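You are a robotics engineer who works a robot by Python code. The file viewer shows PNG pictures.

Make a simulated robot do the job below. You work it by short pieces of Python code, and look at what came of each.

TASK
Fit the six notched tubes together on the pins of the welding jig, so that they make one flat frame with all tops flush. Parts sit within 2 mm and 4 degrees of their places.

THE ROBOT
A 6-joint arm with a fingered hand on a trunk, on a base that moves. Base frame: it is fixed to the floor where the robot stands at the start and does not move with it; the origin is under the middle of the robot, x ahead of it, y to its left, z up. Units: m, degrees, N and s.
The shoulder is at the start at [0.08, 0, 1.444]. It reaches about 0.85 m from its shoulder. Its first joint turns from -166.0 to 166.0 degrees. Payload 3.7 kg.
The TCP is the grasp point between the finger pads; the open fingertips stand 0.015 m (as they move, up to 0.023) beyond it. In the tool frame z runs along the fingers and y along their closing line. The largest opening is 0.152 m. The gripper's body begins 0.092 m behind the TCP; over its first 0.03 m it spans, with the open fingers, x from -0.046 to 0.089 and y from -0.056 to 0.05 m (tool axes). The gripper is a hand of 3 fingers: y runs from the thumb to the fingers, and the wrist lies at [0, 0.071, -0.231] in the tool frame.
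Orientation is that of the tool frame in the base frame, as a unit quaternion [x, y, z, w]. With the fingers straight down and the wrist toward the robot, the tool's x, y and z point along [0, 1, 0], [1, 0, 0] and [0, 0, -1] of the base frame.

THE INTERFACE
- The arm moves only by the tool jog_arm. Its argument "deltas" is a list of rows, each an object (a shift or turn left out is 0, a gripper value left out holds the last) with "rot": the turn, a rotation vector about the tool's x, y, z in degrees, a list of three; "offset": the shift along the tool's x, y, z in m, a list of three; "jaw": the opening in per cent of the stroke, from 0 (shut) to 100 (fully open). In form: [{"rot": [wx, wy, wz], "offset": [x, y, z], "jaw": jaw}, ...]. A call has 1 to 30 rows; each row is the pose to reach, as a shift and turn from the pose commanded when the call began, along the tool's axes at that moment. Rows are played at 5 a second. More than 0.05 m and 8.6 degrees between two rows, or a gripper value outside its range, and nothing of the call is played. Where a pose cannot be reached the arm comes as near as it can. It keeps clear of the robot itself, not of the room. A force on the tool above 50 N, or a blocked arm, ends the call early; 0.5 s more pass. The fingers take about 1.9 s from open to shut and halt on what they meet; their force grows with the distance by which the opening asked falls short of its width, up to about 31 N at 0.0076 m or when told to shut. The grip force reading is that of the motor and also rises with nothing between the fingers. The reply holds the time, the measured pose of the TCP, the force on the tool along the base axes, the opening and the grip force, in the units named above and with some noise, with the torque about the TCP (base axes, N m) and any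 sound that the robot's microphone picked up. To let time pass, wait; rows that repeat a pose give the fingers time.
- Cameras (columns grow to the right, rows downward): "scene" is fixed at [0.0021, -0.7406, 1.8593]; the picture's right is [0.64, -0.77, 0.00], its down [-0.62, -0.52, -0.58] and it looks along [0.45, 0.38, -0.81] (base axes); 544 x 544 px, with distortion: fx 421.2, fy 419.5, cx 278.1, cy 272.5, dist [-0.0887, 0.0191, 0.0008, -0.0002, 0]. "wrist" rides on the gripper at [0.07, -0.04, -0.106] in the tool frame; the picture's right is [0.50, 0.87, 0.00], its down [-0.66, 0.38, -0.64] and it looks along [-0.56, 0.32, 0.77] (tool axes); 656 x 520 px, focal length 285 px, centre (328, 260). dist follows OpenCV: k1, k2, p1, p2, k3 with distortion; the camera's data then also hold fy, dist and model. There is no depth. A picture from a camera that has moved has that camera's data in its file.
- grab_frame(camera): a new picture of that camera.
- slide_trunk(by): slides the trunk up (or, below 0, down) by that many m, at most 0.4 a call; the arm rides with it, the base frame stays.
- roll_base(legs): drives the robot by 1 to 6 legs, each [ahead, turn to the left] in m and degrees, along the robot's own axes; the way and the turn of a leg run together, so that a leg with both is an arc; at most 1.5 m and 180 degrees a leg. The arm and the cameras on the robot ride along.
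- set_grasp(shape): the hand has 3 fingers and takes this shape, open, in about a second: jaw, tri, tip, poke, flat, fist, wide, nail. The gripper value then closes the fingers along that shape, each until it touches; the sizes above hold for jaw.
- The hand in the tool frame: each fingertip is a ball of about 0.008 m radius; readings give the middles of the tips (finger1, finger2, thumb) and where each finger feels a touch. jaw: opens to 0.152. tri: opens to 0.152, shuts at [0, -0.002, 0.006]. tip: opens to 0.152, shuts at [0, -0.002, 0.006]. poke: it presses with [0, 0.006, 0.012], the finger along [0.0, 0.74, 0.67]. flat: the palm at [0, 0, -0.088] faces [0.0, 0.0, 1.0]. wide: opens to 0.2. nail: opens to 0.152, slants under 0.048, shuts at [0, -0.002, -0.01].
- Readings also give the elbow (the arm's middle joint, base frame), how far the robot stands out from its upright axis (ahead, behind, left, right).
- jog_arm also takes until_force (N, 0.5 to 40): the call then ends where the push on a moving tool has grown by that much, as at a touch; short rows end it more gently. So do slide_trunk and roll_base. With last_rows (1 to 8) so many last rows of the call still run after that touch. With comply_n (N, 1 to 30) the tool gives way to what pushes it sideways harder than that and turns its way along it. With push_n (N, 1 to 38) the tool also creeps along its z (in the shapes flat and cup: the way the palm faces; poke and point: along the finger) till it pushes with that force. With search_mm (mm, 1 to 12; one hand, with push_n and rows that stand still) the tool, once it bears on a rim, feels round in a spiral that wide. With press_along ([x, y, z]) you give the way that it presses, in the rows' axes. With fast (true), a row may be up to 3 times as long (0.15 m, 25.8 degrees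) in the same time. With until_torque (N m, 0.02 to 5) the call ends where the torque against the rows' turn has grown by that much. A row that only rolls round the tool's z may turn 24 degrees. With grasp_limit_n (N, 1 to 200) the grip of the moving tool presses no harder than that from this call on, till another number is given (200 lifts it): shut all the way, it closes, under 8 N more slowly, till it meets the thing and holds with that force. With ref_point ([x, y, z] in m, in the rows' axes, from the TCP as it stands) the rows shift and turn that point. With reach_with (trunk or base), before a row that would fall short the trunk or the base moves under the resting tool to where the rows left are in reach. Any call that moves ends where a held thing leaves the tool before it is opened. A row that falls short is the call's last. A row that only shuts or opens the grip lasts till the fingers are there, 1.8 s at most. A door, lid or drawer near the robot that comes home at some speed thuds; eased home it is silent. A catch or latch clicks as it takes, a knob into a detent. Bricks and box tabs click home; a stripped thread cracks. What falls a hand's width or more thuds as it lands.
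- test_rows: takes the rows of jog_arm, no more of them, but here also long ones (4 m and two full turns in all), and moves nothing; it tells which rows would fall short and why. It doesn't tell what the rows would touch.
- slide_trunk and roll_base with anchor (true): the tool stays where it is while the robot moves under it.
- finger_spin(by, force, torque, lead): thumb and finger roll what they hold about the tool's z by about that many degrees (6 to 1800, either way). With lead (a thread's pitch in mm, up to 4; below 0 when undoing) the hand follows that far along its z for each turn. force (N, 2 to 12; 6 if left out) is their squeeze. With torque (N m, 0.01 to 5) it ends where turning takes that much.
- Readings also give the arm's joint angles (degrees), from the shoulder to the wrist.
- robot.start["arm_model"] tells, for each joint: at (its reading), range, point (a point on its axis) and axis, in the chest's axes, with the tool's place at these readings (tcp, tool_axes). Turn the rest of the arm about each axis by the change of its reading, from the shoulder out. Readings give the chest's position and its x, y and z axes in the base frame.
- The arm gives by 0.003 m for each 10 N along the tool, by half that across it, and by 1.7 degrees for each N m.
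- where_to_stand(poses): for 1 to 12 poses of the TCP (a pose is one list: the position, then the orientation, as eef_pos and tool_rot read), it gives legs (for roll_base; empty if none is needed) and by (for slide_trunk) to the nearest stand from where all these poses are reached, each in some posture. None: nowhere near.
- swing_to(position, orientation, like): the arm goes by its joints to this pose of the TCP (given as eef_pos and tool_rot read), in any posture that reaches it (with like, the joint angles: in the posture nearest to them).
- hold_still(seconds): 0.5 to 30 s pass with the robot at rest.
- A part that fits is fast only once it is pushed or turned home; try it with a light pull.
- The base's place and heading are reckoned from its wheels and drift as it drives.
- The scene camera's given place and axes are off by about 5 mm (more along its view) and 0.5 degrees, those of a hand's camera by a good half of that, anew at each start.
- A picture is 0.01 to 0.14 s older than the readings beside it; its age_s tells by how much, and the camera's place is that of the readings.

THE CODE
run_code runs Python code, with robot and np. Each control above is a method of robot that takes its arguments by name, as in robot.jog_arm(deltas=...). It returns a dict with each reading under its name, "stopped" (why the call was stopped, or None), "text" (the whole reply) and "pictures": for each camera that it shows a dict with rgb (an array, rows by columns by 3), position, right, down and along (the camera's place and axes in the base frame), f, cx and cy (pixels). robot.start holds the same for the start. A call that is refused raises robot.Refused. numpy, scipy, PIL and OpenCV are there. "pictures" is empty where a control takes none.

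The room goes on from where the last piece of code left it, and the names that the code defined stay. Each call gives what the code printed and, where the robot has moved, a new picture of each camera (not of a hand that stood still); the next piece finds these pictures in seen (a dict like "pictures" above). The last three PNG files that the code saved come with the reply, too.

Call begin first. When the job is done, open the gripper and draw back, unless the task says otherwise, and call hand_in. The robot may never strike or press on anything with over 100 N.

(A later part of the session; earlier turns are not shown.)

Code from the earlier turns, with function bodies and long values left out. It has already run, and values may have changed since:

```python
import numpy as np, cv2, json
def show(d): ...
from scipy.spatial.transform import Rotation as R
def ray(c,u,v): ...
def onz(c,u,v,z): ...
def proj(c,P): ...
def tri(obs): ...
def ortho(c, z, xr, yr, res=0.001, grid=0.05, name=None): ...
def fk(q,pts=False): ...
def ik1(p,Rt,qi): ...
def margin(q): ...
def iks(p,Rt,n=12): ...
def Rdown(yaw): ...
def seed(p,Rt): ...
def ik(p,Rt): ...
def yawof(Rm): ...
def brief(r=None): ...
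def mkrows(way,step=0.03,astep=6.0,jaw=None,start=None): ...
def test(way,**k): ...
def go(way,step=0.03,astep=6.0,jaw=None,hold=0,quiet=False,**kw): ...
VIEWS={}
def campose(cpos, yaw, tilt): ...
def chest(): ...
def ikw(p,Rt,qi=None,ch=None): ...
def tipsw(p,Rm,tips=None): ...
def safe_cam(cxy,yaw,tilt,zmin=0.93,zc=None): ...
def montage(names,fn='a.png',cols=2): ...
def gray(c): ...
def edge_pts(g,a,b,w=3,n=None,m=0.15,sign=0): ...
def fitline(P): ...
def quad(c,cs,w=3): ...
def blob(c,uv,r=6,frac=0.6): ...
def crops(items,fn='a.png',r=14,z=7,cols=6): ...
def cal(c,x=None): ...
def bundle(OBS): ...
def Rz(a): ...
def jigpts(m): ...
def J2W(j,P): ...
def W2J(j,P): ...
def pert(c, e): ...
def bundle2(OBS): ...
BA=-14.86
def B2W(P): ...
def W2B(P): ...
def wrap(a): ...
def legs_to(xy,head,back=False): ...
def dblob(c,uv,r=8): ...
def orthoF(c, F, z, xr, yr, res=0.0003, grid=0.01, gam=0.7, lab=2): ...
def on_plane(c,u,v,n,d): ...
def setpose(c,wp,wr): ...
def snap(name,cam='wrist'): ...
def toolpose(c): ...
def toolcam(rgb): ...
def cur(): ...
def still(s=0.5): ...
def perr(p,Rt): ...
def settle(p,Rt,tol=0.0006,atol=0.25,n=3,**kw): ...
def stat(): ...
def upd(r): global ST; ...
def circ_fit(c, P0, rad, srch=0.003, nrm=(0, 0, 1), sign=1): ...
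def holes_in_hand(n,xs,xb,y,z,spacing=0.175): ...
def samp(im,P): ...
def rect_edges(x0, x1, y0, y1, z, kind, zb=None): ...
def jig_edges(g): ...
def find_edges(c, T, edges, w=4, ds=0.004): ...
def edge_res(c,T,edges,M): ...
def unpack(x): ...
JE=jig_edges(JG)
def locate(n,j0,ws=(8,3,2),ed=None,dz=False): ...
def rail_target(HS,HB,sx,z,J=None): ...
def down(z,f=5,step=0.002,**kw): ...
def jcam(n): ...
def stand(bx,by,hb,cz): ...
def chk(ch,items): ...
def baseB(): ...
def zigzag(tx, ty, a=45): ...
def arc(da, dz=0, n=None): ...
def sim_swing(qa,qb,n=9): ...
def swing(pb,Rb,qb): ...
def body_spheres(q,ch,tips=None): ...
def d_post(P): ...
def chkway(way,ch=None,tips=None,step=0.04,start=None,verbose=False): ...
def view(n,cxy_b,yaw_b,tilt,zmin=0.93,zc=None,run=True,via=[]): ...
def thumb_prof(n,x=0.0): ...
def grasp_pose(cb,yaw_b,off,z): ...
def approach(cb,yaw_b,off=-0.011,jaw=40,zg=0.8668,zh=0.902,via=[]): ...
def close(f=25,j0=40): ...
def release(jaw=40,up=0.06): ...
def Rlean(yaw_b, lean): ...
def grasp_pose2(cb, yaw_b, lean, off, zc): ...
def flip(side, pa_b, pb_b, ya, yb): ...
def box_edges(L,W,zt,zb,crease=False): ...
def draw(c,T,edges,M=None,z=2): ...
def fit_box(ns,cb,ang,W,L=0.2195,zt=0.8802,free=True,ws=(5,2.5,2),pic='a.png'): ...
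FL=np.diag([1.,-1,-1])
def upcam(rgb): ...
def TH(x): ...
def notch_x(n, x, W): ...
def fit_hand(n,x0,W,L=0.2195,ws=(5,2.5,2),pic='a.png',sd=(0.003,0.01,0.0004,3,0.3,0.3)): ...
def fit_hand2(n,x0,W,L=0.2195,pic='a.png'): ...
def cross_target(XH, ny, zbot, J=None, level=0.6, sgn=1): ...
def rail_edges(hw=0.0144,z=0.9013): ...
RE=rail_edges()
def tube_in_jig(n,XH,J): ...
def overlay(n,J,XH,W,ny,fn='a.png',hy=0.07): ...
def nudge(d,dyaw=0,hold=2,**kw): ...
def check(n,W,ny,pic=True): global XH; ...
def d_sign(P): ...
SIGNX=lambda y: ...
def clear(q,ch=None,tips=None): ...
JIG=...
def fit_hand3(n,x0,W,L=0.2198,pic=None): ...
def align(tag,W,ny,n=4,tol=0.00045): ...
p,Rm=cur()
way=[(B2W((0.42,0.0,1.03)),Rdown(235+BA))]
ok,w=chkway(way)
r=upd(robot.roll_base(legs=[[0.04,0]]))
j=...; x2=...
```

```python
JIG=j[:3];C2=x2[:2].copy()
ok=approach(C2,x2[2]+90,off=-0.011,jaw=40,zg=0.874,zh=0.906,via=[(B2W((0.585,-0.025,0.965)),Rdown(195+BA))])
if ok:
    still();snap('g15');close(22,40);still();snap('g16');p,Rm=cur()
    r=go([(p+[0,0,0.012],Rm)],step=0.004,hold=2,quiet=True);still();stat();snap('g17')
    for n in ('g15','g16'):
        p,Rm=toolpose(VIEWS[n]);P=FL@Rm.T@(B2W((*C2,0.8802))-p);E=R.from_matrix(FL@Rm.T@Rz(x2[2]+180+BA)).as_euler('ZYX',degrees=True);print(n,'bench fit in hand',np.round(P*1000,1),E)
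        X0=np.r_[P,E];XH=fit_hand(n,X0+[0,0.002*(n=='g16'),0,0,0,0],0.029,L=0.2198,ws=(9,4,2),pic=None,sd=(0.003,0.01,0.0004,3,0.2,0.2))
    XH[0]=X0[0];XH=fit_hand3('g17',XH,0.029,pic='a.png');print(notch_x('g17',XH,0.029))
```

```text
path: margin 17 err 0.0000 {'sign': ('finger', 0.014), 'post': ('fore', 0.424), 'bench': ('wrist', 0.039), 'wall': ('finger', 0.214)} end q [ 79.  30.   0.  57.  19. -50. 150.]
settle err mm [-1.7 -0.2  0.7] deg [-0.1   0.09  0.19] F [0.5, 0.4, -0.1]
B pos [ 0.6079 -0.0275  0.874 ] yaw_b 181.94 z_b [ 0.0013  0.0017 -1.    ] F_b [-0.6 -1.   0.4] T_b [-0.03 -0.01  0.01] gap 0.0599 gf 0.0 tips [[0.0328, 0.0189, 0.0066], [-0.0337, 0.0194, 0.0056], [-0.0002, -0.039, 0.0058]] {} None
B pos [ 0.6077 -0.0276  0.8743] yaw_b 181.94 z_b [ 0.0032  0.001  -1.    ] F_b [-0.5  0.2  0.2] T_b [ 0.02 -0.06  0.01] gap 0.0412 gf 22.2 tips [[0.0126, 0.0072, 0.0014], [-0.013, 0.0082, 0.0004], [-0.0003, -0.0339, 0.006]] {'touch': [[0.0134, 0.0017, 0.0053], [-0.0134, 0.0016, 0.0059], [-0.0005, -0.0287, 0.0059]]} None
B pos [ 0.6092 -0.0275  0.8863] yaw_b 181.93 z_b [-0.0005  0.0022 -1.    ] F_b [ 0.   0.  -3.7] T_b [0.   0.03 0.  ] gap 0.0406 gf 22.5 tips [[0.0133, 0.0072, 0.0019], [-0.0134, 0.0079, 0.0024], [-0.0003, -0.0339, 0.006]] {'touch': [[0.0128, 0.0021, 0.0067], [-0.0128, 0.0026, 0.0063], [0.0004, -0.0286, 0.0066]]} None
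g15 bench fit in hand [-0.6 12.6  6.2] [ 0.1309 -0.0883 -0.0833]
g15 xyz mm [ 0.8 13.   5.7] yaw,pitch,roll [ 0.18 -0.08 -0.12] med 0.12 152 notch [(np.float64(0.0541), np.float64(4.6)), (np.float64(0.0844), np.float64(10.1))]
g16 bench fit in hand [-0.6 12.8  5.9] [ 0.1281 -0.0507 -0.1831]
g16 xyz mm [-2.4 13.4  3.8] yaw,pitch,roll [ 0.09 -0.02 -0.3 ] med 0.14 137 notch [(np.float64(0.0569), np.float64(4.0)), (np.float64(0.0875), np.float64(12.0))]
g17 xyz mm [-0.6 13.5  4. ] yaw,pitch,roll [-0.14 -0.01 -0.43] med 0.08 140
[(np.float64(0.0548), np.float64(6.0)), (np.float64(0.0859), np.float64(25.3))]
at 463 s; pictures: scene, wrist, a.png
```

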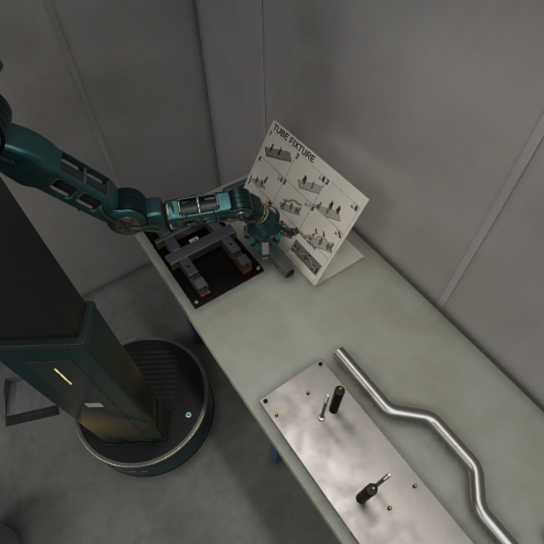

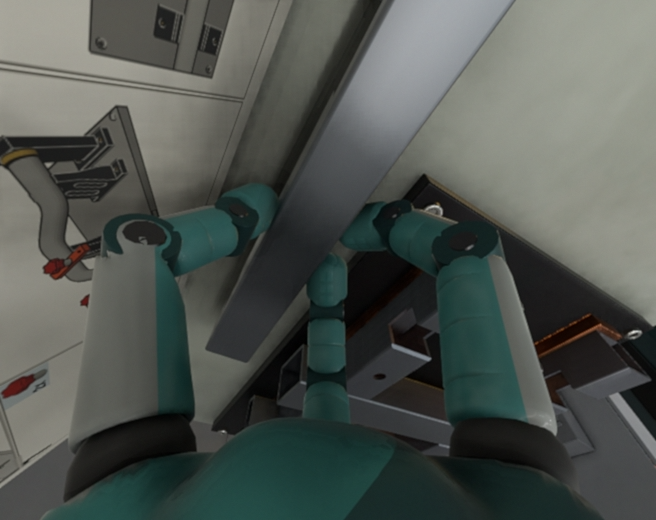

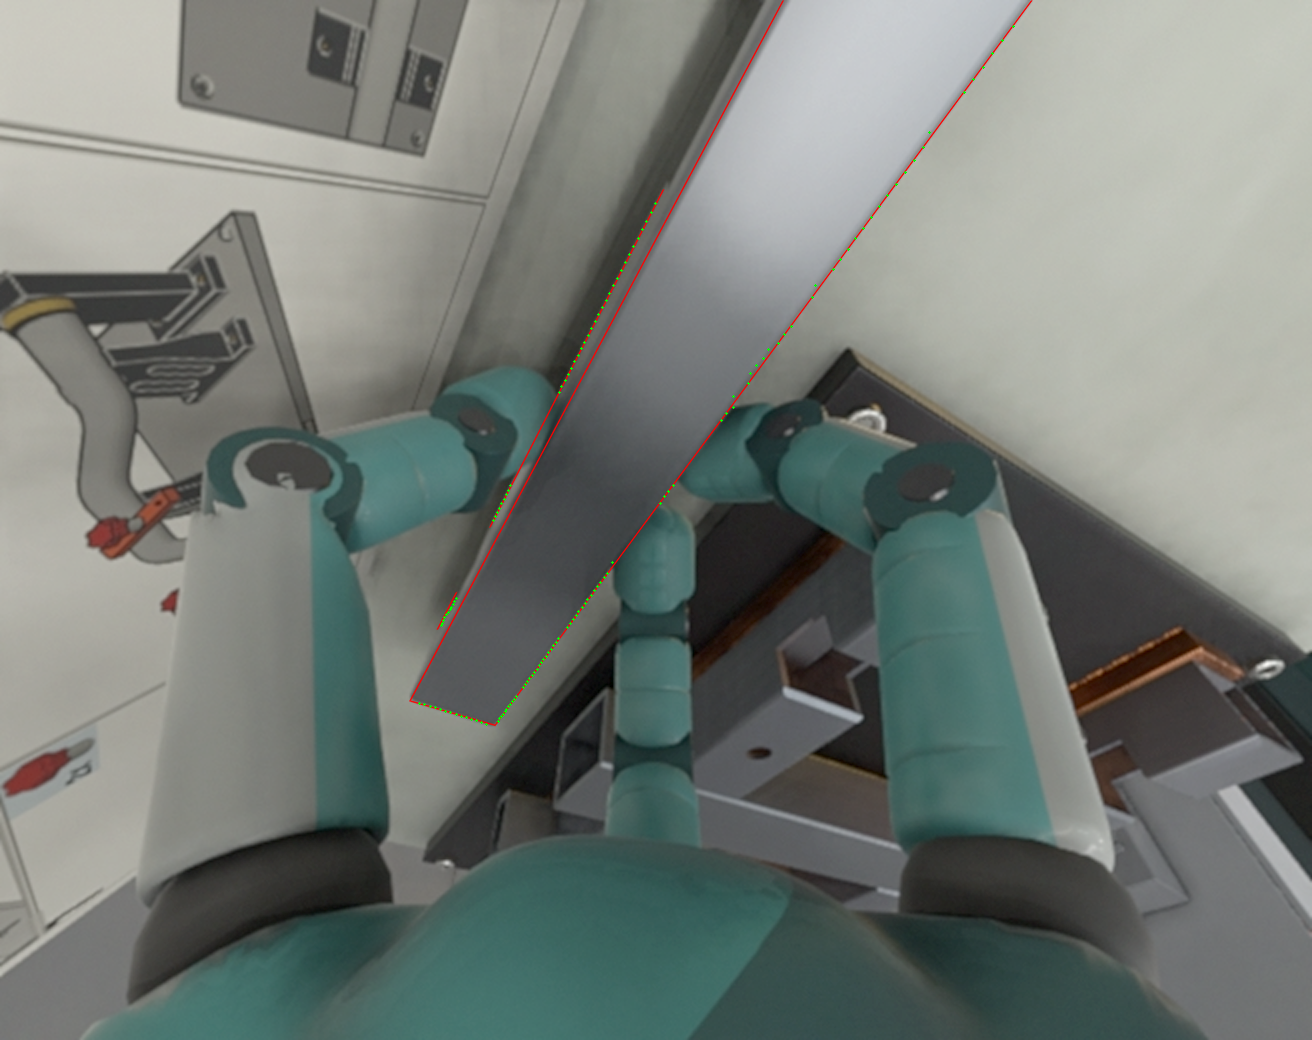

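```python
XH[0]=-0.0002;XH[2]=0.0054;W2=0.0285
XH=fit_hand3('g17',XH,W2)
p,Rm=cur()
pt,Rt=cross_target(XH,0.135,0.928,level=0.7)
way=[(p+[0,0,0.07],Rm),(B2W((0.52,0.04,0.965)),Rdown(205+BA)),(B2W((0.47,0.16,0.96)),Rdown(255+BA)),(pt,Rt)];ok,w=chkway(way+[(pt-[0,0,0.055],Rt)])
if ok:
    go(way,step=0.012,astep=4,hold=2,quiet=True);still();stat();snap('m0');j=locate('m0',JIG,ws=(6,3,2));j=locate('m0',j,ws=(3,2),ed=JE+RE);JIG=(JIG+j[:3])/2
    check('m1',W2,0.135)
```

```text
g17 xyz mm [-0.2 13.8  5.5] yaw,pitch,roll [ 0.05 -0.58 -0.39] med 0.07 139
path: margin 9 err 0.0000 {'sign': ('finger', 0.044), 'post': ('cam', 0.426), 'bench': ('wrist', 0.062), 'wall': ('finger', 0.215)} end q [ 53.   9.   0.  94.  41. -97. 102.]
B pos [0.4578 0.2372 0.9526] yaw_b 270.78 z_b [-0.0086  0.0003 -1.    ] F_b [-0.3  0.2 -3.2] T_b [-0.06 -0.02  0.01] gap 0.0415 gf 21.5 tips [[0.0128, 0.0072, 0.001], [-0.0134, 0.0079, 0.0024], [-0.0003, -0.0339, 0.006]] {'touch': [[0.0129, 0.0018, 0.0057], [-0.0137, 0.0014, 0.0057], [0.0003, -0.0288, 0.0052]]} None
m0 n 32 med 0.03 centre_b [0.4596 0.1125] ang 0.85 dz -0.0000 sd [0.61 0.97 0.67 0.5 ]
m0 n 129 med 0.34 centre_b [0.4595 0.1142] ang 0.75 dz 0.0011 sd [0.16 0.45 0.08 0.34]
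m1 xyz mm [-0.2 14.   5.5] yaw,pitch,roll [ 0.05 -0.86 -0.82] med 0.09 144
m1 n 148 med 0.42 centre_b [0.4595 0.1161] ang 0.86 dz 0.0021 sd [0.12 0.19 0.07 0.2 ]
tube bottom at the joints mm [ 70.1 135.7 928.9] [-69.9 135.7 928. ]
tube bottom at the joints mm [ 70.2 134.7 926.9] [-69.8 134.8 926. ]
at 473 s; pictures: scene, wrist, a.png
```

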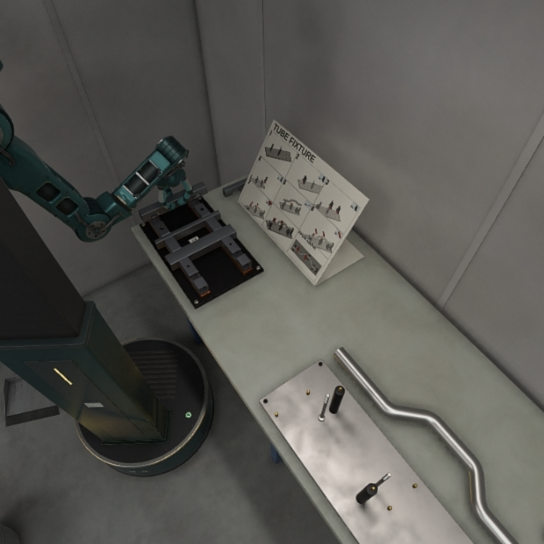

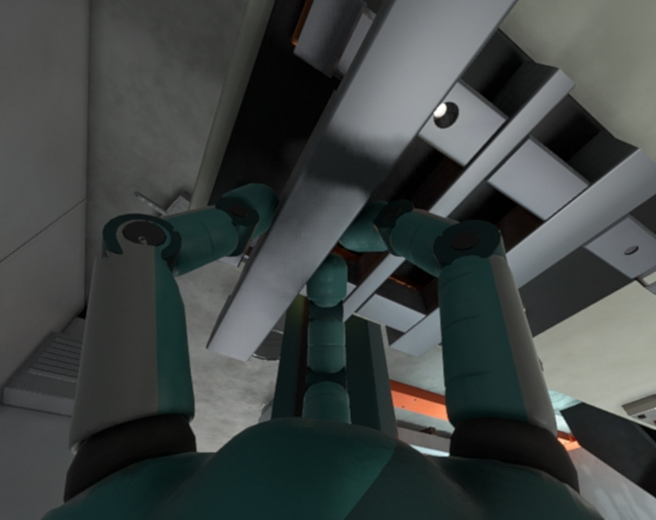

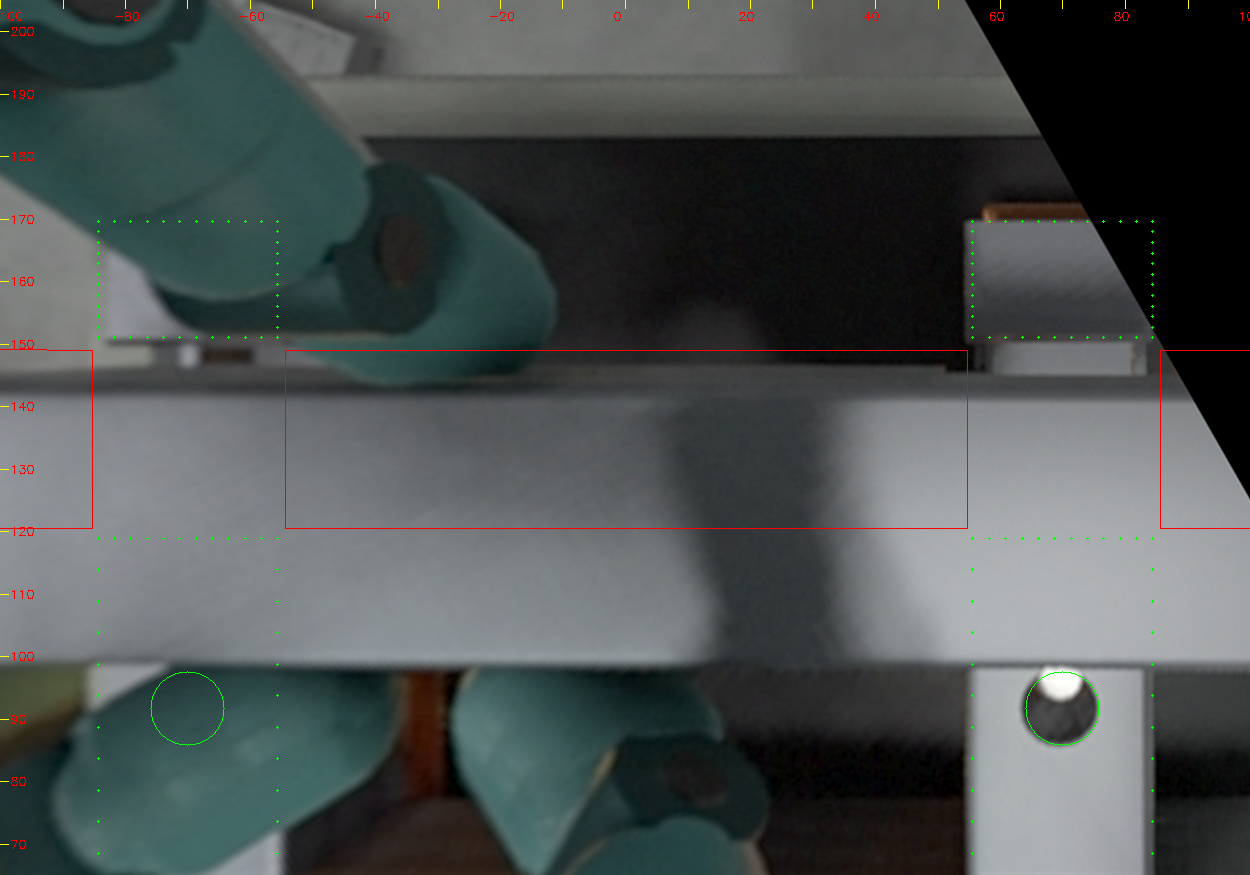

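```python
def drop_filled(ys):
    out=[]
    for e in rail_edges():
        A,B=e[0],e[1]
        if abs(A[1]-B[1])<1e-6 and any(abs(A[1]-y)<0.023 for y in ys): continue
        out.append(e)
    return out
RE=drop_filled([-0.030,0.055]);JIG=np.array([*B2W((0.4593,0.1156)),BA+0.85])
pt,Rt=cross_target(XH,0.135,0.906,level=0.6);go([(pt,Rt)],step=0.005,hold=2,quiet=True)
ok=align('m2',W2,0.1349);stat()
```

```text
m20 xyz mm [-0.2 13.9  5.5] yaw,pitch,roll [ 0.1  -0.39 -0.62] med 0.09 151
m20 n 105 med 0.18 centre_b [0.4597 0.1152] ang 0.99 dz 0.0007 sd [0.12 0.19 0.08 0.18]
tube bottom at the joints mm [ 70.2 134.4 906. ] [-69.8 134.3 905.6]
tube bottom at the joints mm [ 70.1 134.7 905.3] [-69.9 134.9 904.9]
  error mm [-0.03  0.08] yaw 0.09
B pos [0.4578 0.2362 0.9297] yaw_b 270.80 z_b [-0.0042  0.0069 -1.    ] F_b [-0.   0.1 -3.3] T_b [-0.05 -0.01 -0.03] gap 0.0411 gf 21.8 tips [[0.0128, 0.0072, 0.001], [-0.0134, 0.0079, 0.0024], [-0.0003, -0.0339, 0.006]] {'touch': [[0.0126, 0.002, 0.006], [-0.0128, 0.0016, 0.0065], [0.0, -0.0288, 0.0061]]} None
at 475 s; pictures: scene, wrist, a.png
```

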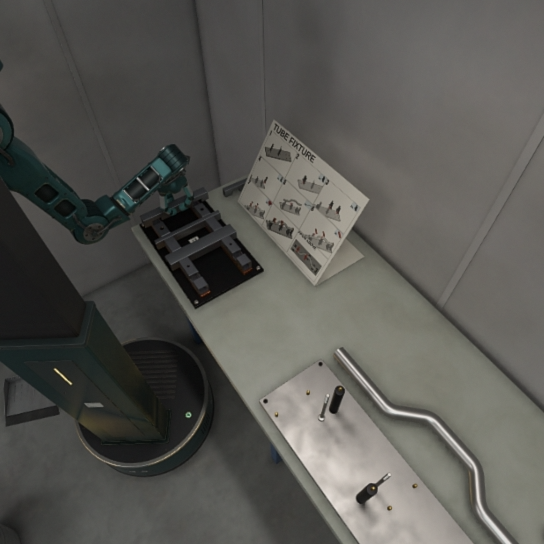

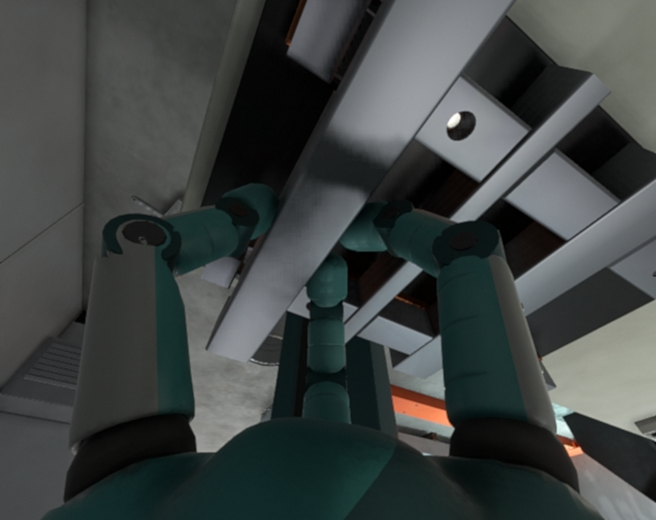

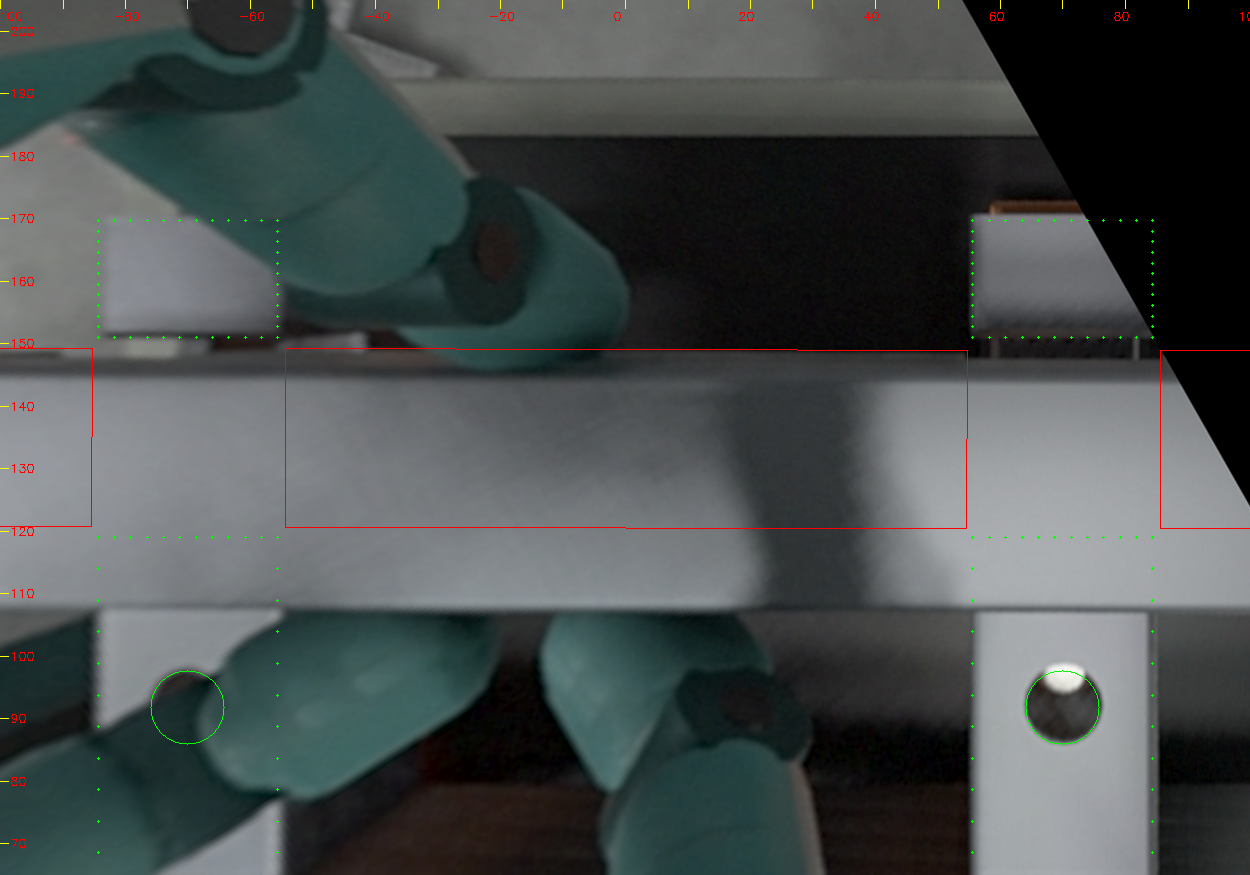

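```python
nudge((0.0001,0.0005,-0.001));r=down(0.916,3.5,0.001);a,b=check('m3',W2,0.135);stat()
if not r['stopped']:
    m=(a+b)/2;nudge((np.clip(0.0002-m[0],-0.001,0.001)*0.8,np.clip(0.135-m[1],-0.001,0.001)*0.8,0))
    r=down(0.904,4,0.001);a,b=check('m4',W2,0.135);stat()
    if not r['stopped']: r=down(0.891,6,0.001);a,b=check('m5',W2,0.135);stat()
```

```text
B pos [0.4573 0.2357 0.9158] yaw_b 270.75 z_b [-0.0044  0.007  -1.    ] F_b [-0.5  0.5 -3.5] T_b [-0.05  0.02  0.  ] gap 0.0415 gf 22.1 tips [[0.0128, 0.0076, 0.0022], [-0.0134, 0.0079, 0.0024], [-0.0003, -0.0339, 0.006]] {'touch': [[0.0133, 0.0019, 0.0058], [-0.0128, 0.0027, 0.0053], [-0.0004, -0.0285, 0.0056]]} None
m3 xyz mm [-0.2 13.8  5.5] yaw,pitch,roll [ 0.14  0.01 -0.42] med 0.10 153
m3 n 130 med 0.53 centre_b [0.4591 0.1158] ang 0.98 dz 0.0006 sd [0.17 0.15 0.1  0.15]
tube bottom at the joints mm [ 69.5 133.9 891.7] [-70.5 133.8 892.4]
tube bottom at the joints mm [ 70.  133.6 891.1] [-70.  133.8 891.8]
B pos [0.4573 0.2357 0.9159] yaw_b 270.75 z_b [-0.0044  0.007  -1.    ] F_b [ 0.  -0.2 -3.4] T_b [-0.04 -0.03  0.  ] gap 0.0415 gf 22.0 tips [[0.0128, 0.0076, 0.0022], [-0.0134, 0.0079, 0.0024], [-0.0003, -0.0339, 0.006]] {'touch': [[0.0135, 0.002, 0.0064], [-0.0134, 0.0018, 0.0048], [0.0002, -0.0285, 0.0061]]} None
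B pos [0.4583 0.2367 0.9047] yaw_b 270.83 z_b [-0.0039  0.0078 -1.    ] F_b [ 0.7 -1.1 -2.5] T_b [0.03 0.02 0.04] gap 0.041 gf 22.2 tips [[0.0112, 0.0072, 0.0009], [-0.0119, 0.0071, 0.0009], [0.0003, -0.0342, 0.0061]] {'touch': [[0.0114, 0.001, 0.0059], [-0.0127, 0.0011, 0.006], [0.0, -0.0288, 0.0057]]} None
m4 xyz mm [-0.2 14.   5.5] yaw,pitch,roll [0.24 1.25 0.84] med 0.11 121
m4 n 120 med 0.26 centre_b [0.4601 0.1162] ang 1.08 dz 0.0005 sd [0.12 0.13 0.08 0.14]
tube bottom at the joints mm [ 69.8 136.  879.1] [-70.1 135.4 882.6]
tube bottom at the joints mm [ 69.5 135.2 878.5] [-70.4 135.2 882.1]
B pos [0.4583 0.2367 0.9047] yaw_b 270.83 z_b [-0.004   0.0078 -1.    ] F_b [ 1.4 -1.6 -2.2] T_b [-0.02  0.    0.01] gap 0.041 gf 21.8 tips [[0.0112, 0.0072, 0.0009], [-0.0119, 0.0071, 0.0009], [0.0003, -0.0342, 0.0061]] {'touch': [[0.0116, 0.0011, 0.0055], [-0.0126, 0.0009, 0.0062], [-0.0004, -0.0292, 0.0064]]} None
B pos [0.4575 0.2365 0.8973] yaw_b 270.83 z_b [-0.003   0.0085 -1.    ] F_b [-1.1 -2.1 -2.6] T_b [ 0.02 -0.05  0.01] gap 0.041 gf 21.9 tips [[0.0112, 0.0072, 0.0009], [-0.0119, 0.0071, 0.0009], [0.0003, -0.0342, 0.0061]] {'touch': [[0.0129, 0.0009, 0.0056], [-0.0121, 0.0011, 0.006], [-0.0001, -0.0287, 0.0068]]} stopped in row 12: the force on the tool changed by as much as was asked; the commanded pose now lies on the row's line, as far along as the tool got
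m5 xyz mm [-0.2 14.8  5.4] yaw,pitch,roll [ 0.53 -0.25 -0.67] med 0.15 146
m5 n 115 med 0.37 centre_b [0.4595 0.1162] ang 1.03 dz 0.0013 sd [0.17 0.16 0.1  0.14]
tube bottom at the joints mm [ 69.8 136.3 873.3] [-70.2 135.  873.2]
tube bottom at the joints mm [ 70.  135.4 872. ] [-70.  134.6 872. ]
B pos [0.4575 0.2365 0.8972] yaw_b 270.83 z_b [-0.0041  0.0083 -1.    ] F_b [-1.4 -3.  -1.7] T_b [ 0.04 -0.09 -0.01] gap 0.041 gf 21.9 tips [[0.0112, 0.0072, 0.0009], [-0.0119, 0.0071, 0.0009], [0.0003, -0.0342, 0.0061]] {'touch': [[0.0122, 0.0005, 0.0067], [-0.012, 0.0013, 0.0058], [0.0001, -0.0295, 0.0057]]} None
at 487 s; pictures: scene, wrist, a.png
```

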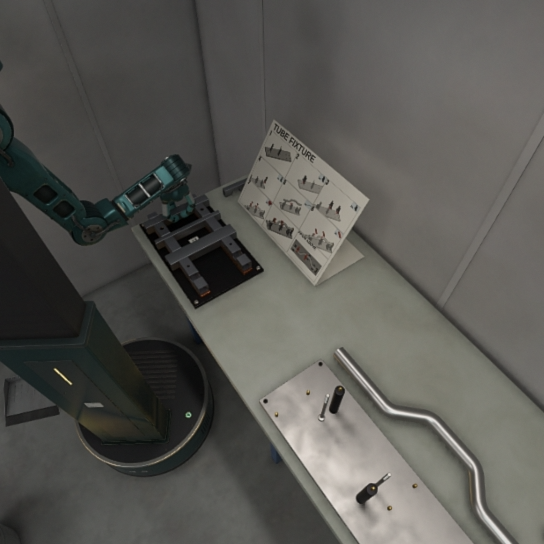

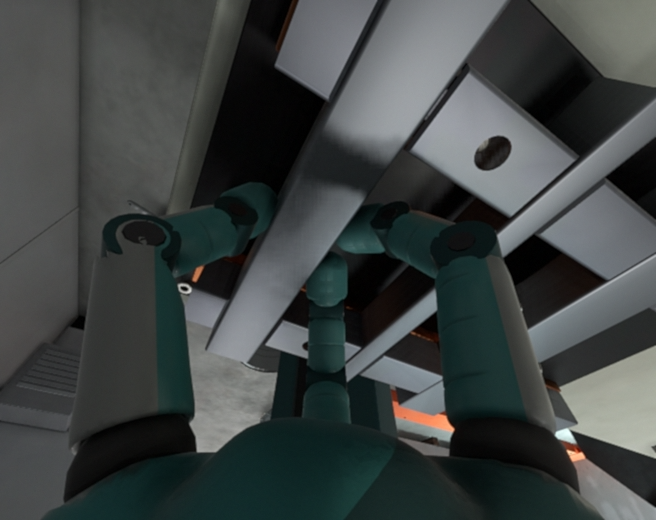

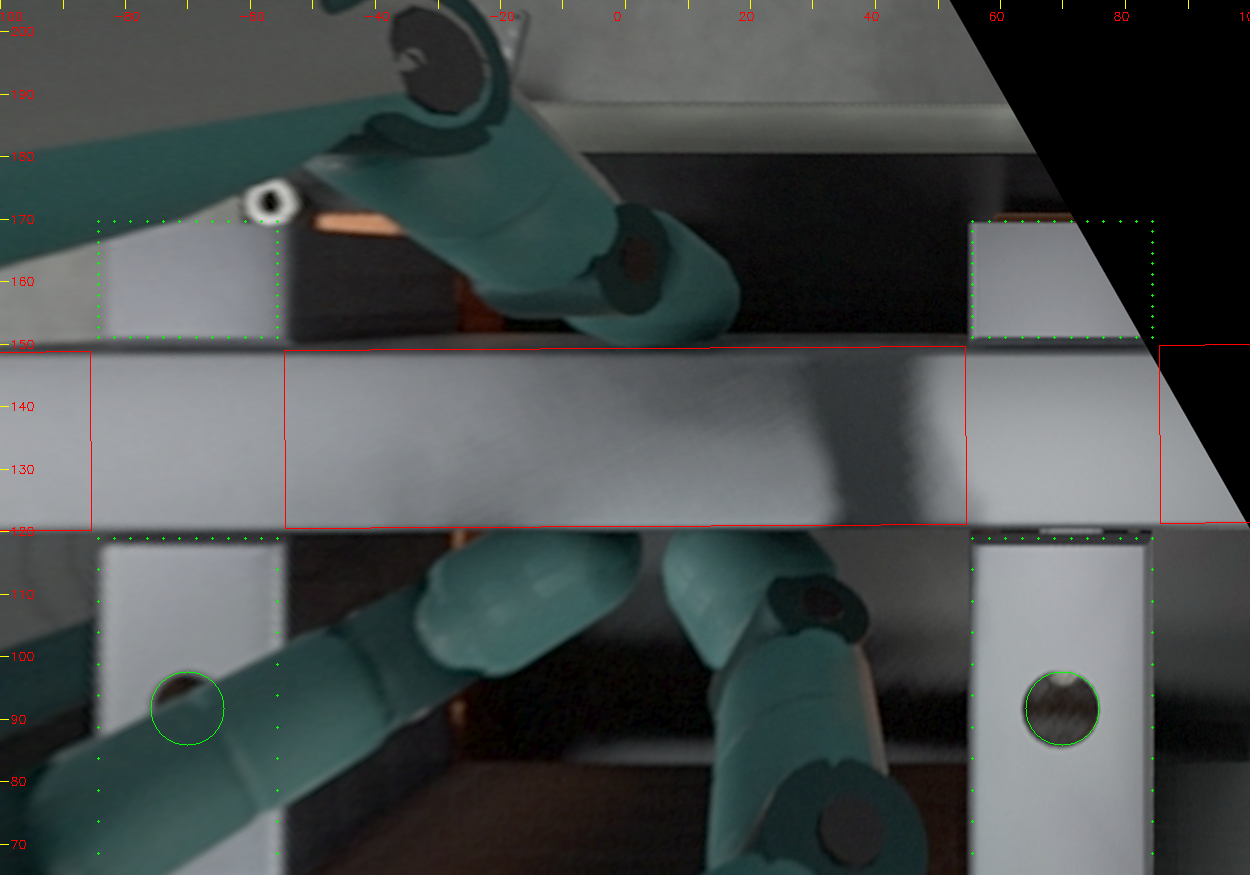

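```python
upd(robot.jog_arm(deltas=[{'jaw':38}]*3));stat();nudge((0,0.0015,0),hold=1)
p,Rm=cur();go([(p+[0,0,0.05],Rm)],step=0.008,quiet=True);stat()
upd(robot.slide_trunk(by=float(1.47-chest()[0][2])))
way=[(B2W((0.47,0.15,1.03)),Rdown(232+BA))];ok,w=chkway(way)
if ok:
    go(way,quiet=True);x,y,h=baseB();d=np.array([0.085-x,0.26-y]);a=np.degrees(np.arctan2(d[1],d[0]))
    r=upd(robot.roll_base(legs=[[0,float(a-h)],[float(np.linalg.norm(d)),0]]));print(baseB(),r['stopped']);stat()
    if not r['stopped']:
        r=upd(robot.roll_base(legs=[[0,float(10-baseB()[2])]]));print(baseB(),r['stopped']);stat()
```

```text
B pos [0.4576 0.2369 0.8972] yaw_b 270.75 z_b [-0.0045  0.0081 -1.    ] F_b [-0.4 -1.1 -0.2] T_b [-0.01 -0.01 -0.01] gap 0.0584 gf 0.1 tips [[0.0323, 0.0193, 0.0059], [-0.0322, 0.0189, 0.0059], [-0.0003, -0.0384, 0.0053]] {} None
B pos [0.4572 0.2391 0.9469] yaw_b 270.80 z_b [-0.0032  0.0085 -1.    ] F_b [ 0.1 -0.2  0.6] T_b [-0.   -0.02  0.  ] gap 0.0584 gf 0.0 tips [[0.0323, 0.0193, 0.0059], [-0.0322, 0.0189, 0.0059], [-0.0003, -0.0384, 0.0053]] {} None
path: margin 11 err 0.0000 {'sign': ('finger', 0.208), 'post': ('fore', 0.595), 'bench': ('wrist', 0.157), 'wall': ('cam', 0.316)} end q [  66.    9.    0.  117.   34. -100.  135.]
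[ 0.0868  0.2594 85.0678] None
B pos [0.4087 0.5142 1.0311] yaw_b 258.36 z_b [ 0.0022  0.0031 -1.    ] F_b [0.1 0.3 0.4] T_b [0.03 0.01 0.01] gap 0.0585 gf 0.1 tips [[0.0323, 0.0193, 0.0059], [-0.0322, 0.0189, 0.0059], [-0.0003, -0.0384, 0.0053]] {} None
[ 0.0872  0.2639 10.2772] None
B pos [0.4176 0.0191 1.0298] yaw_b 183.56 z_b [ 0.0026  0.0002 -1.    ] F_b [ 0.4  0.  -0.6] T_b [0.   0.02 0.05] gap 0.0585 gf 0.1 tips [[0.0323, 0.0193, 0.0059], [-0.0322, 0.0189, 0.0059], [-0.0003, -0.0384, 0.0053]] {} None
at 501 s; pictures: scene, wrist
```

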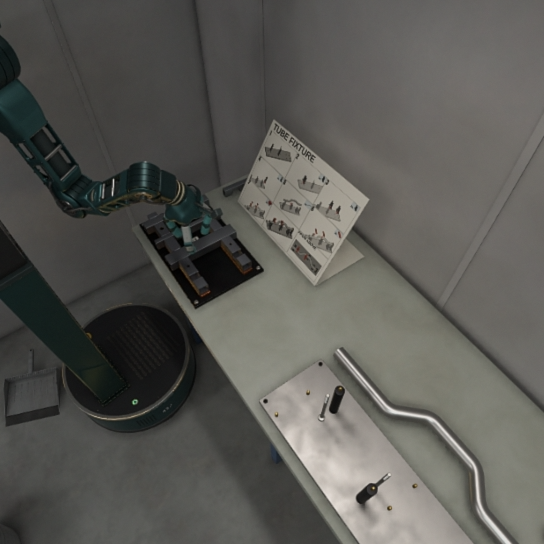

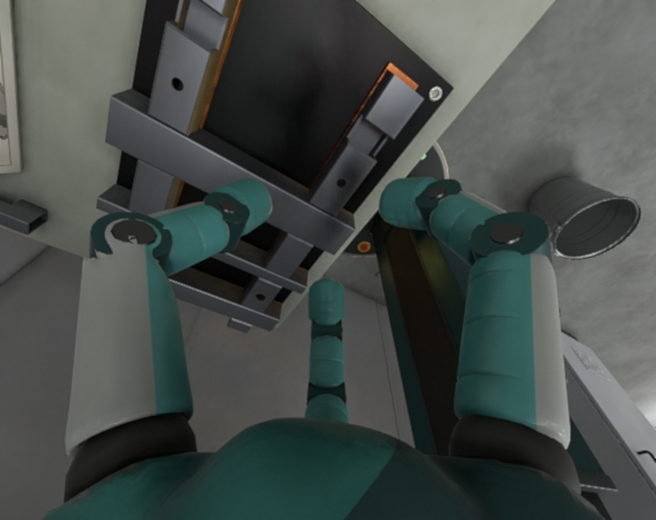

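```python
still();snap('s2');j=locate('s2',JIG,ws=(14,7,3,2));JIG=j[:3]
if flip(-1,(0.52,0.26,1.05),(0.52,0.30,1.05),220,135):
    upd(robot.slide_trunk(by=-0.08));upd(robot.jog_arm(deltas=[{'jaw':100}]));stat()
    view('d2',(0.56,0.27),100,8,0.94)
```

```text
s2 n 92 med 0.10 centre_b [0.4617 0.1197] ang 1.06 dz -0.0003 sd [0.16 0.25 0.11 0.3 ]
path: margin 9 err 0.0000 {'sign': ('cam', 0.198), 'post': ('cam', 0.46), 'bench': ('upper', 0.163), 'wall': ('cam', 0.27)} end q [  22.    9.    0.  122.   31. -102.  142.]
[  -3.    9.    0.  121.  -34. -104. -138.] 3.2947443091340904e-12 {'sign': 0.136, 'post': 0.695, 'bench': 0.166, 'wall': 0.209}
t 510.5 p [0.5793 0.1566 1.0503] yaw 120.02 z [-0.002 -0.001 -1.   ] F [-0.4, 0.1, -1.1] T [0.01, 0.01, -0.04] gap 0.0601 gf 0.1 q [-3.2, 9.5, 0.0, 120.9, -34.4, -104.0, -138.1] STOP None
B pos [0.5201 0.2999 0.9705] yaw_b 134.89 z_b [ 0.0006 -0.0005 -1.    ] F_b [0.1 0.1 0. ] T_b [ 0.01 -0.02 -0.02] gap 0.151 gf 0.0 tips [[0.0728, 0.042, 0.0061], [-0.073, 0.0423, 0.0071], [0.0005, -0.0843, 0.0065]] {} None
d2 tcp_b [0.6101 0.3116 0.9668]
path: margin 1 err 0.0000 {'sign': ('finger', 0.086), 'post': ('cam', 0.719), 'bench': ('upper', 0.096), 'wall': ('finger', 0.215)} end q [  -5.   33.    0.   79.  -49. -114. -108.]
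not run
at 514 s; pictures: scene, wrist
```

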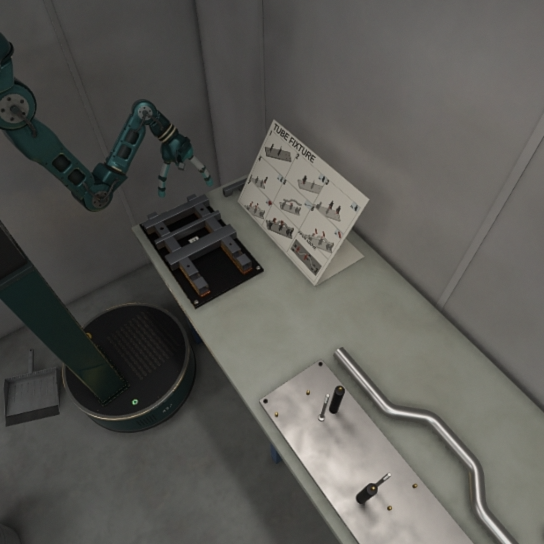

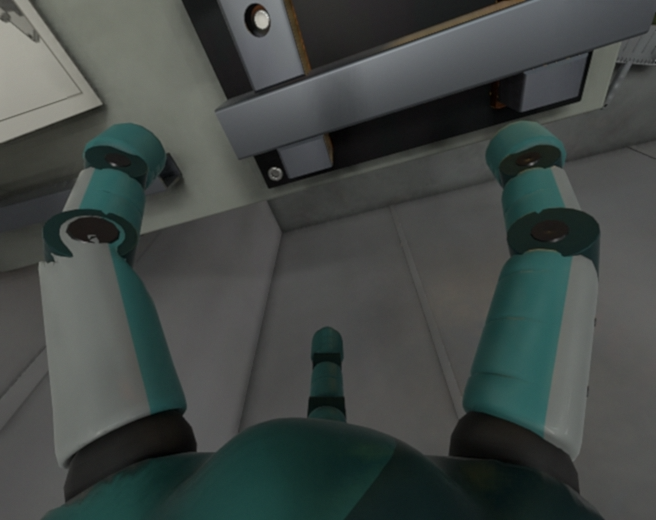

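```python
if view('d2',(0.60,0.28),108,3,0.935):
    c=cal(VIEWS['d2']);x4=fit_box(['d2'],(0.7525,0.272),-1.1,0.019,ws=(10,4,2,2),free=False)
    print(proj(c,B2W((0.661,0.221,0.854))))
```

```text
d2 tcp_b [0.6504 0.3355 0.9545]
path: margin 10 err 0.0000 {'sign': ('finger', 0.048), 'post': ('cam', 0.725), 'bench': ('upper', 0.099), 'wall': ('finger', 0.182)} end q [  -6.   36.    0.   72.  -43. -104. -106.]
['d2'] centre [0.7565 0.2725] ang -1.24 L 0.2195 W 0.0188 med 0.10 [89]
[[183.3545  42.4906]]
at 516 s; pictures: scene, wrist, a.png
```

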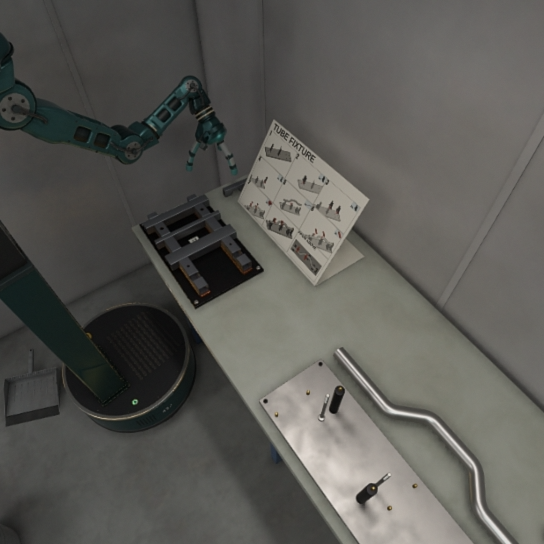

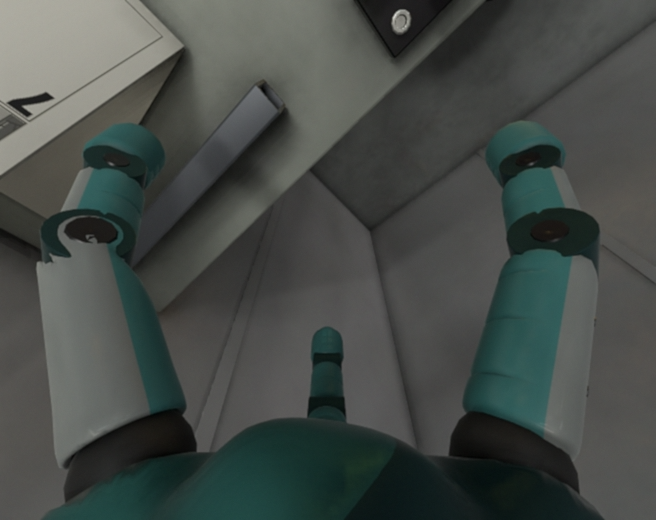

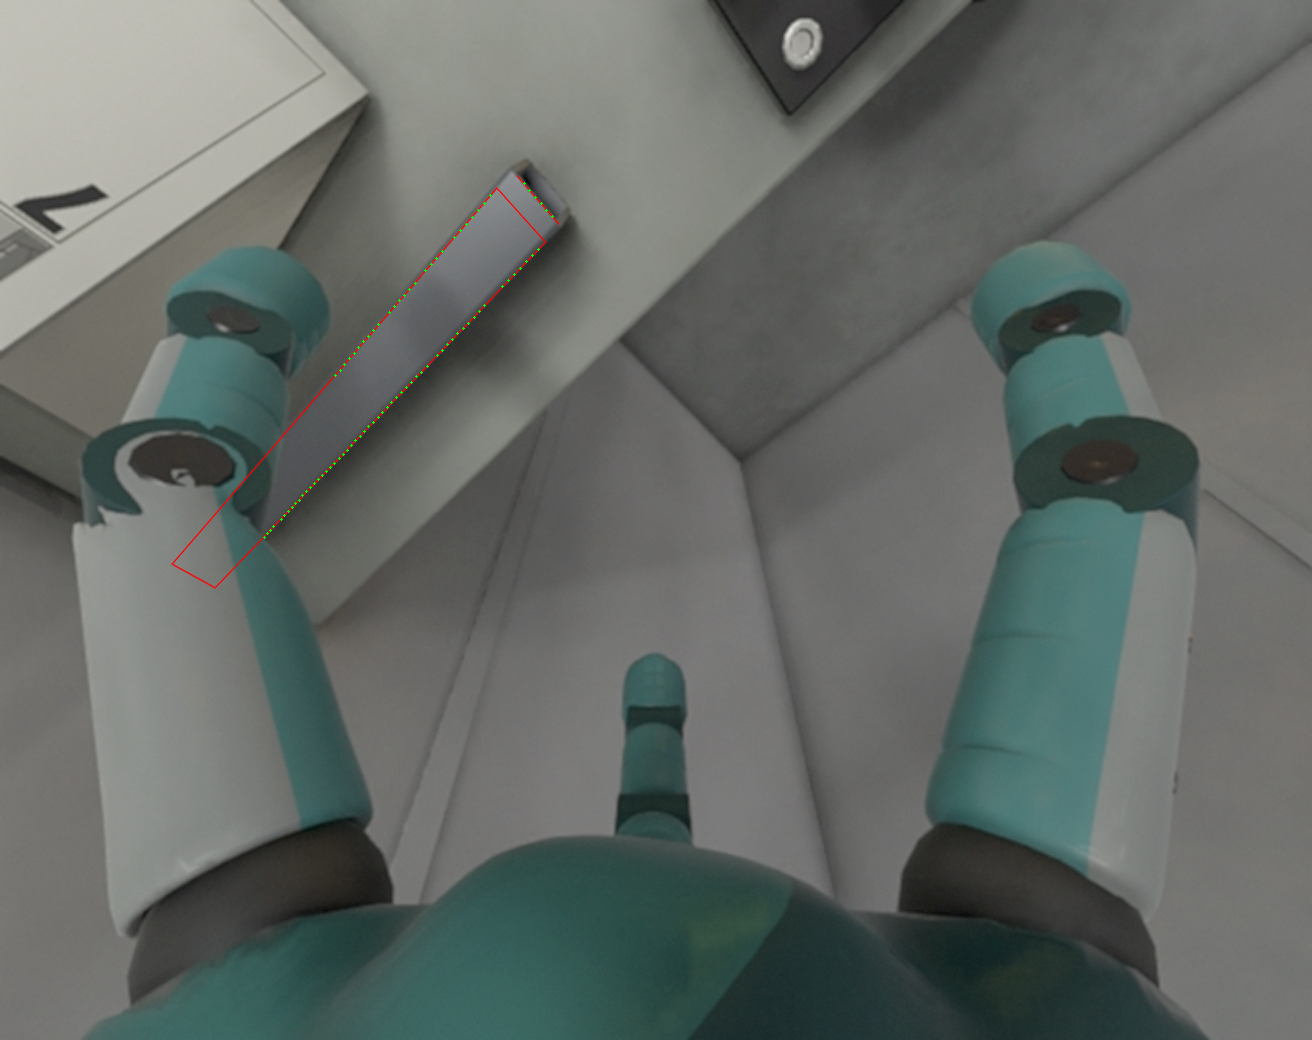

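```python
E4=W2B(onz(c,269,100.5,0.8802));print('near end',E4,'sign corner',W2B(onz(c,184.5,47.5,0.854)),'bench edge',W2B(onz(c,310,170,0.8505)),'plate corner',W2B(onz(c,394,57,0.861)))
def d_sign(P):
    a=np.array([SIGNX(P[1]),0,0.853]);u=np.array([0.163,0,0.245]);L=np.linalg.norm(u);u/=L
    Q=a+u*np.clip((P-a)@u,0,L);Q[1]=np.clip(P[1],-0.212,0.222);return np.linalg.norm(P-Q)
upd(robot.jog_arm(deltas=[{'jaw':32}]*2))
way=[(B2W((0.66,0.31,0.99)),Rdown(105+BA))];ok,w=chkway(way)
if ok:
    go(way,quiet=True);upd(robot.slide_trunk(by=float(1.345-chest()[0][2])));stat()
    G4=np.array([E4[0]+0.031,x4[1]+np.tan(np.radians(x4[2]))*(E4[0]+0.031-x4[0])]);print(G4)
    ph,Rt=grasp_pose(G4,90+x4[2],-0.009,0.906);pg,_=grasp_pose(G4,90+x4[2],-0.009,0.876)
    ok,w=chkway([(ph+[0,0,0.015],Rt),(pg,Rt),(pg+B2W((-0.052,0.018,0.002)),Rt),(pg+B2W((-0.052,0.018,0.035)),Rt)])
```

```text
near end [0.6403 0.2759 0.8802] sign corner [0.6626 0.2228 0.854 ] bench edge [0.6595 0.3277 0.8505] plate corner [0.5724 0.31   0.861 ]
path: margin 7 err 0.0000 {'sign': ('finger', 0.076), 'post': ('cam', 0.755), 'bench': ('wrist', 0.138), 'wall': ('finger', 0.182)} end q [  -2.   37.    0.   79.  -42. -108. -109.]
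B pos [0.6591 0.3086 0.9461] yaw_b 105.05 z_b [-0.0002  0.0038 -1.    ] F_b [1.  0.1 0.4] T_b [ 0.02 -0.   -0.03] gap 0.0492 gf 0.1 tips [[0.028, 0.0159, 0.0064], [-0.0282, 0.016, 0.0063], [-0.001, -0.0326, 0.0067]] {} None
[0.6713 0.2744]
path: margin 0 err 0.0018 {'sign': ('finger', 0.009), 'post': ('cam', 0.744), 'bench': ('wrist', 0.041), 'wall': ('finger', 0.16)} end q [  -1.   32.    0.   81.  -44. -115.  -96.]
at 521 s; pictures: scene, wrist
```

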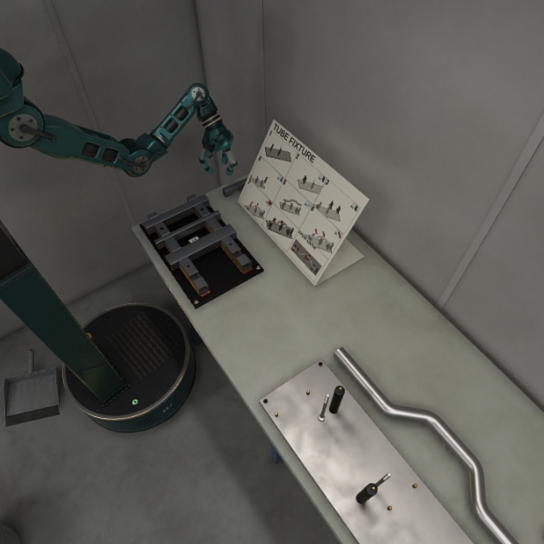

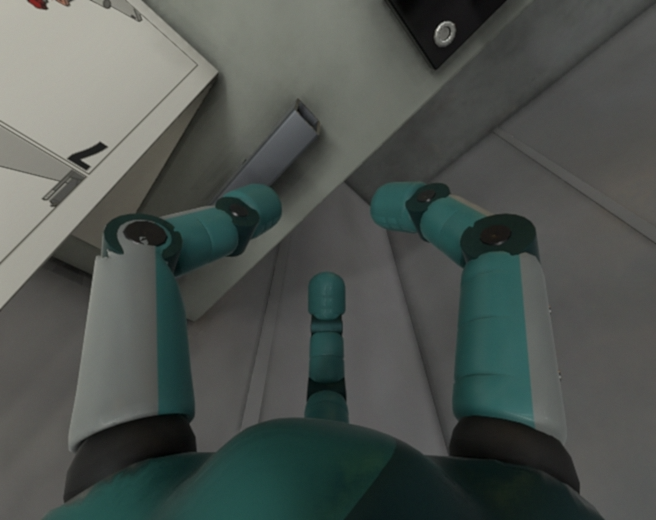

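```python
upd(robot.slide_trunk(by=float(1.375-chest()[0][2])))
G4=np.array([0.669,0.2748]);ph,Rt=grasp_pose(G4,90+x4[2],-0.009,0.906);pg,_=grasp_pose(G4,90+x4[2],-0.009,0.876)
ok,w=chkway([(ph+[0,0,0.025],Rt),(pg,Rt),(pg+B2W((-0.051,0.018,0.002)),Rt),(pg+B2W((-0.051,0.018,0.035)),Rt)],step=0.01)
if ok:
    go([(ph+[0,0,0.025],Rt),(ph,Rt)],step=0.008,astep=3,hold=2,quiet=True);settle(ph,Rt,tol=0.0008,atol=0.4,n=2)
    r=go([(pg,Rt)],step=0.002,until_force=3.0,hold=1,quiet=True);still();stat()
```

```text
path: margin 4 err 0.0000 {'sign': ('finger', 0.011), 'post': ('cam', 0.744), 'bench': ('wrist', 0.041), 'wall': ('finger', 0.163)} end q [  -2.   31.    0.   76.  -42. -111.  -91.]
settle err mm [ 0.2  0.5 -0.4] deg [-0.04  0.02  0.12] F [0.0, 0.7, -0.1]
B pos [0.6683 0.2834 0.876 ] yaw_b 88.70 z_b [ 0.0006  0.0011 -1.    ] F_b [0.4 0.  0. ] T_b [-0.04  0.02  0.  ] gap 0.0492 gf 0.1 tips [[0.028, 0.0159, 0.0064], [-0.0282, 0.016, 0.0063], [-0.001, -0.0326, 0.0067]] {} None
at 529 s; pictures: scene, wrist
```

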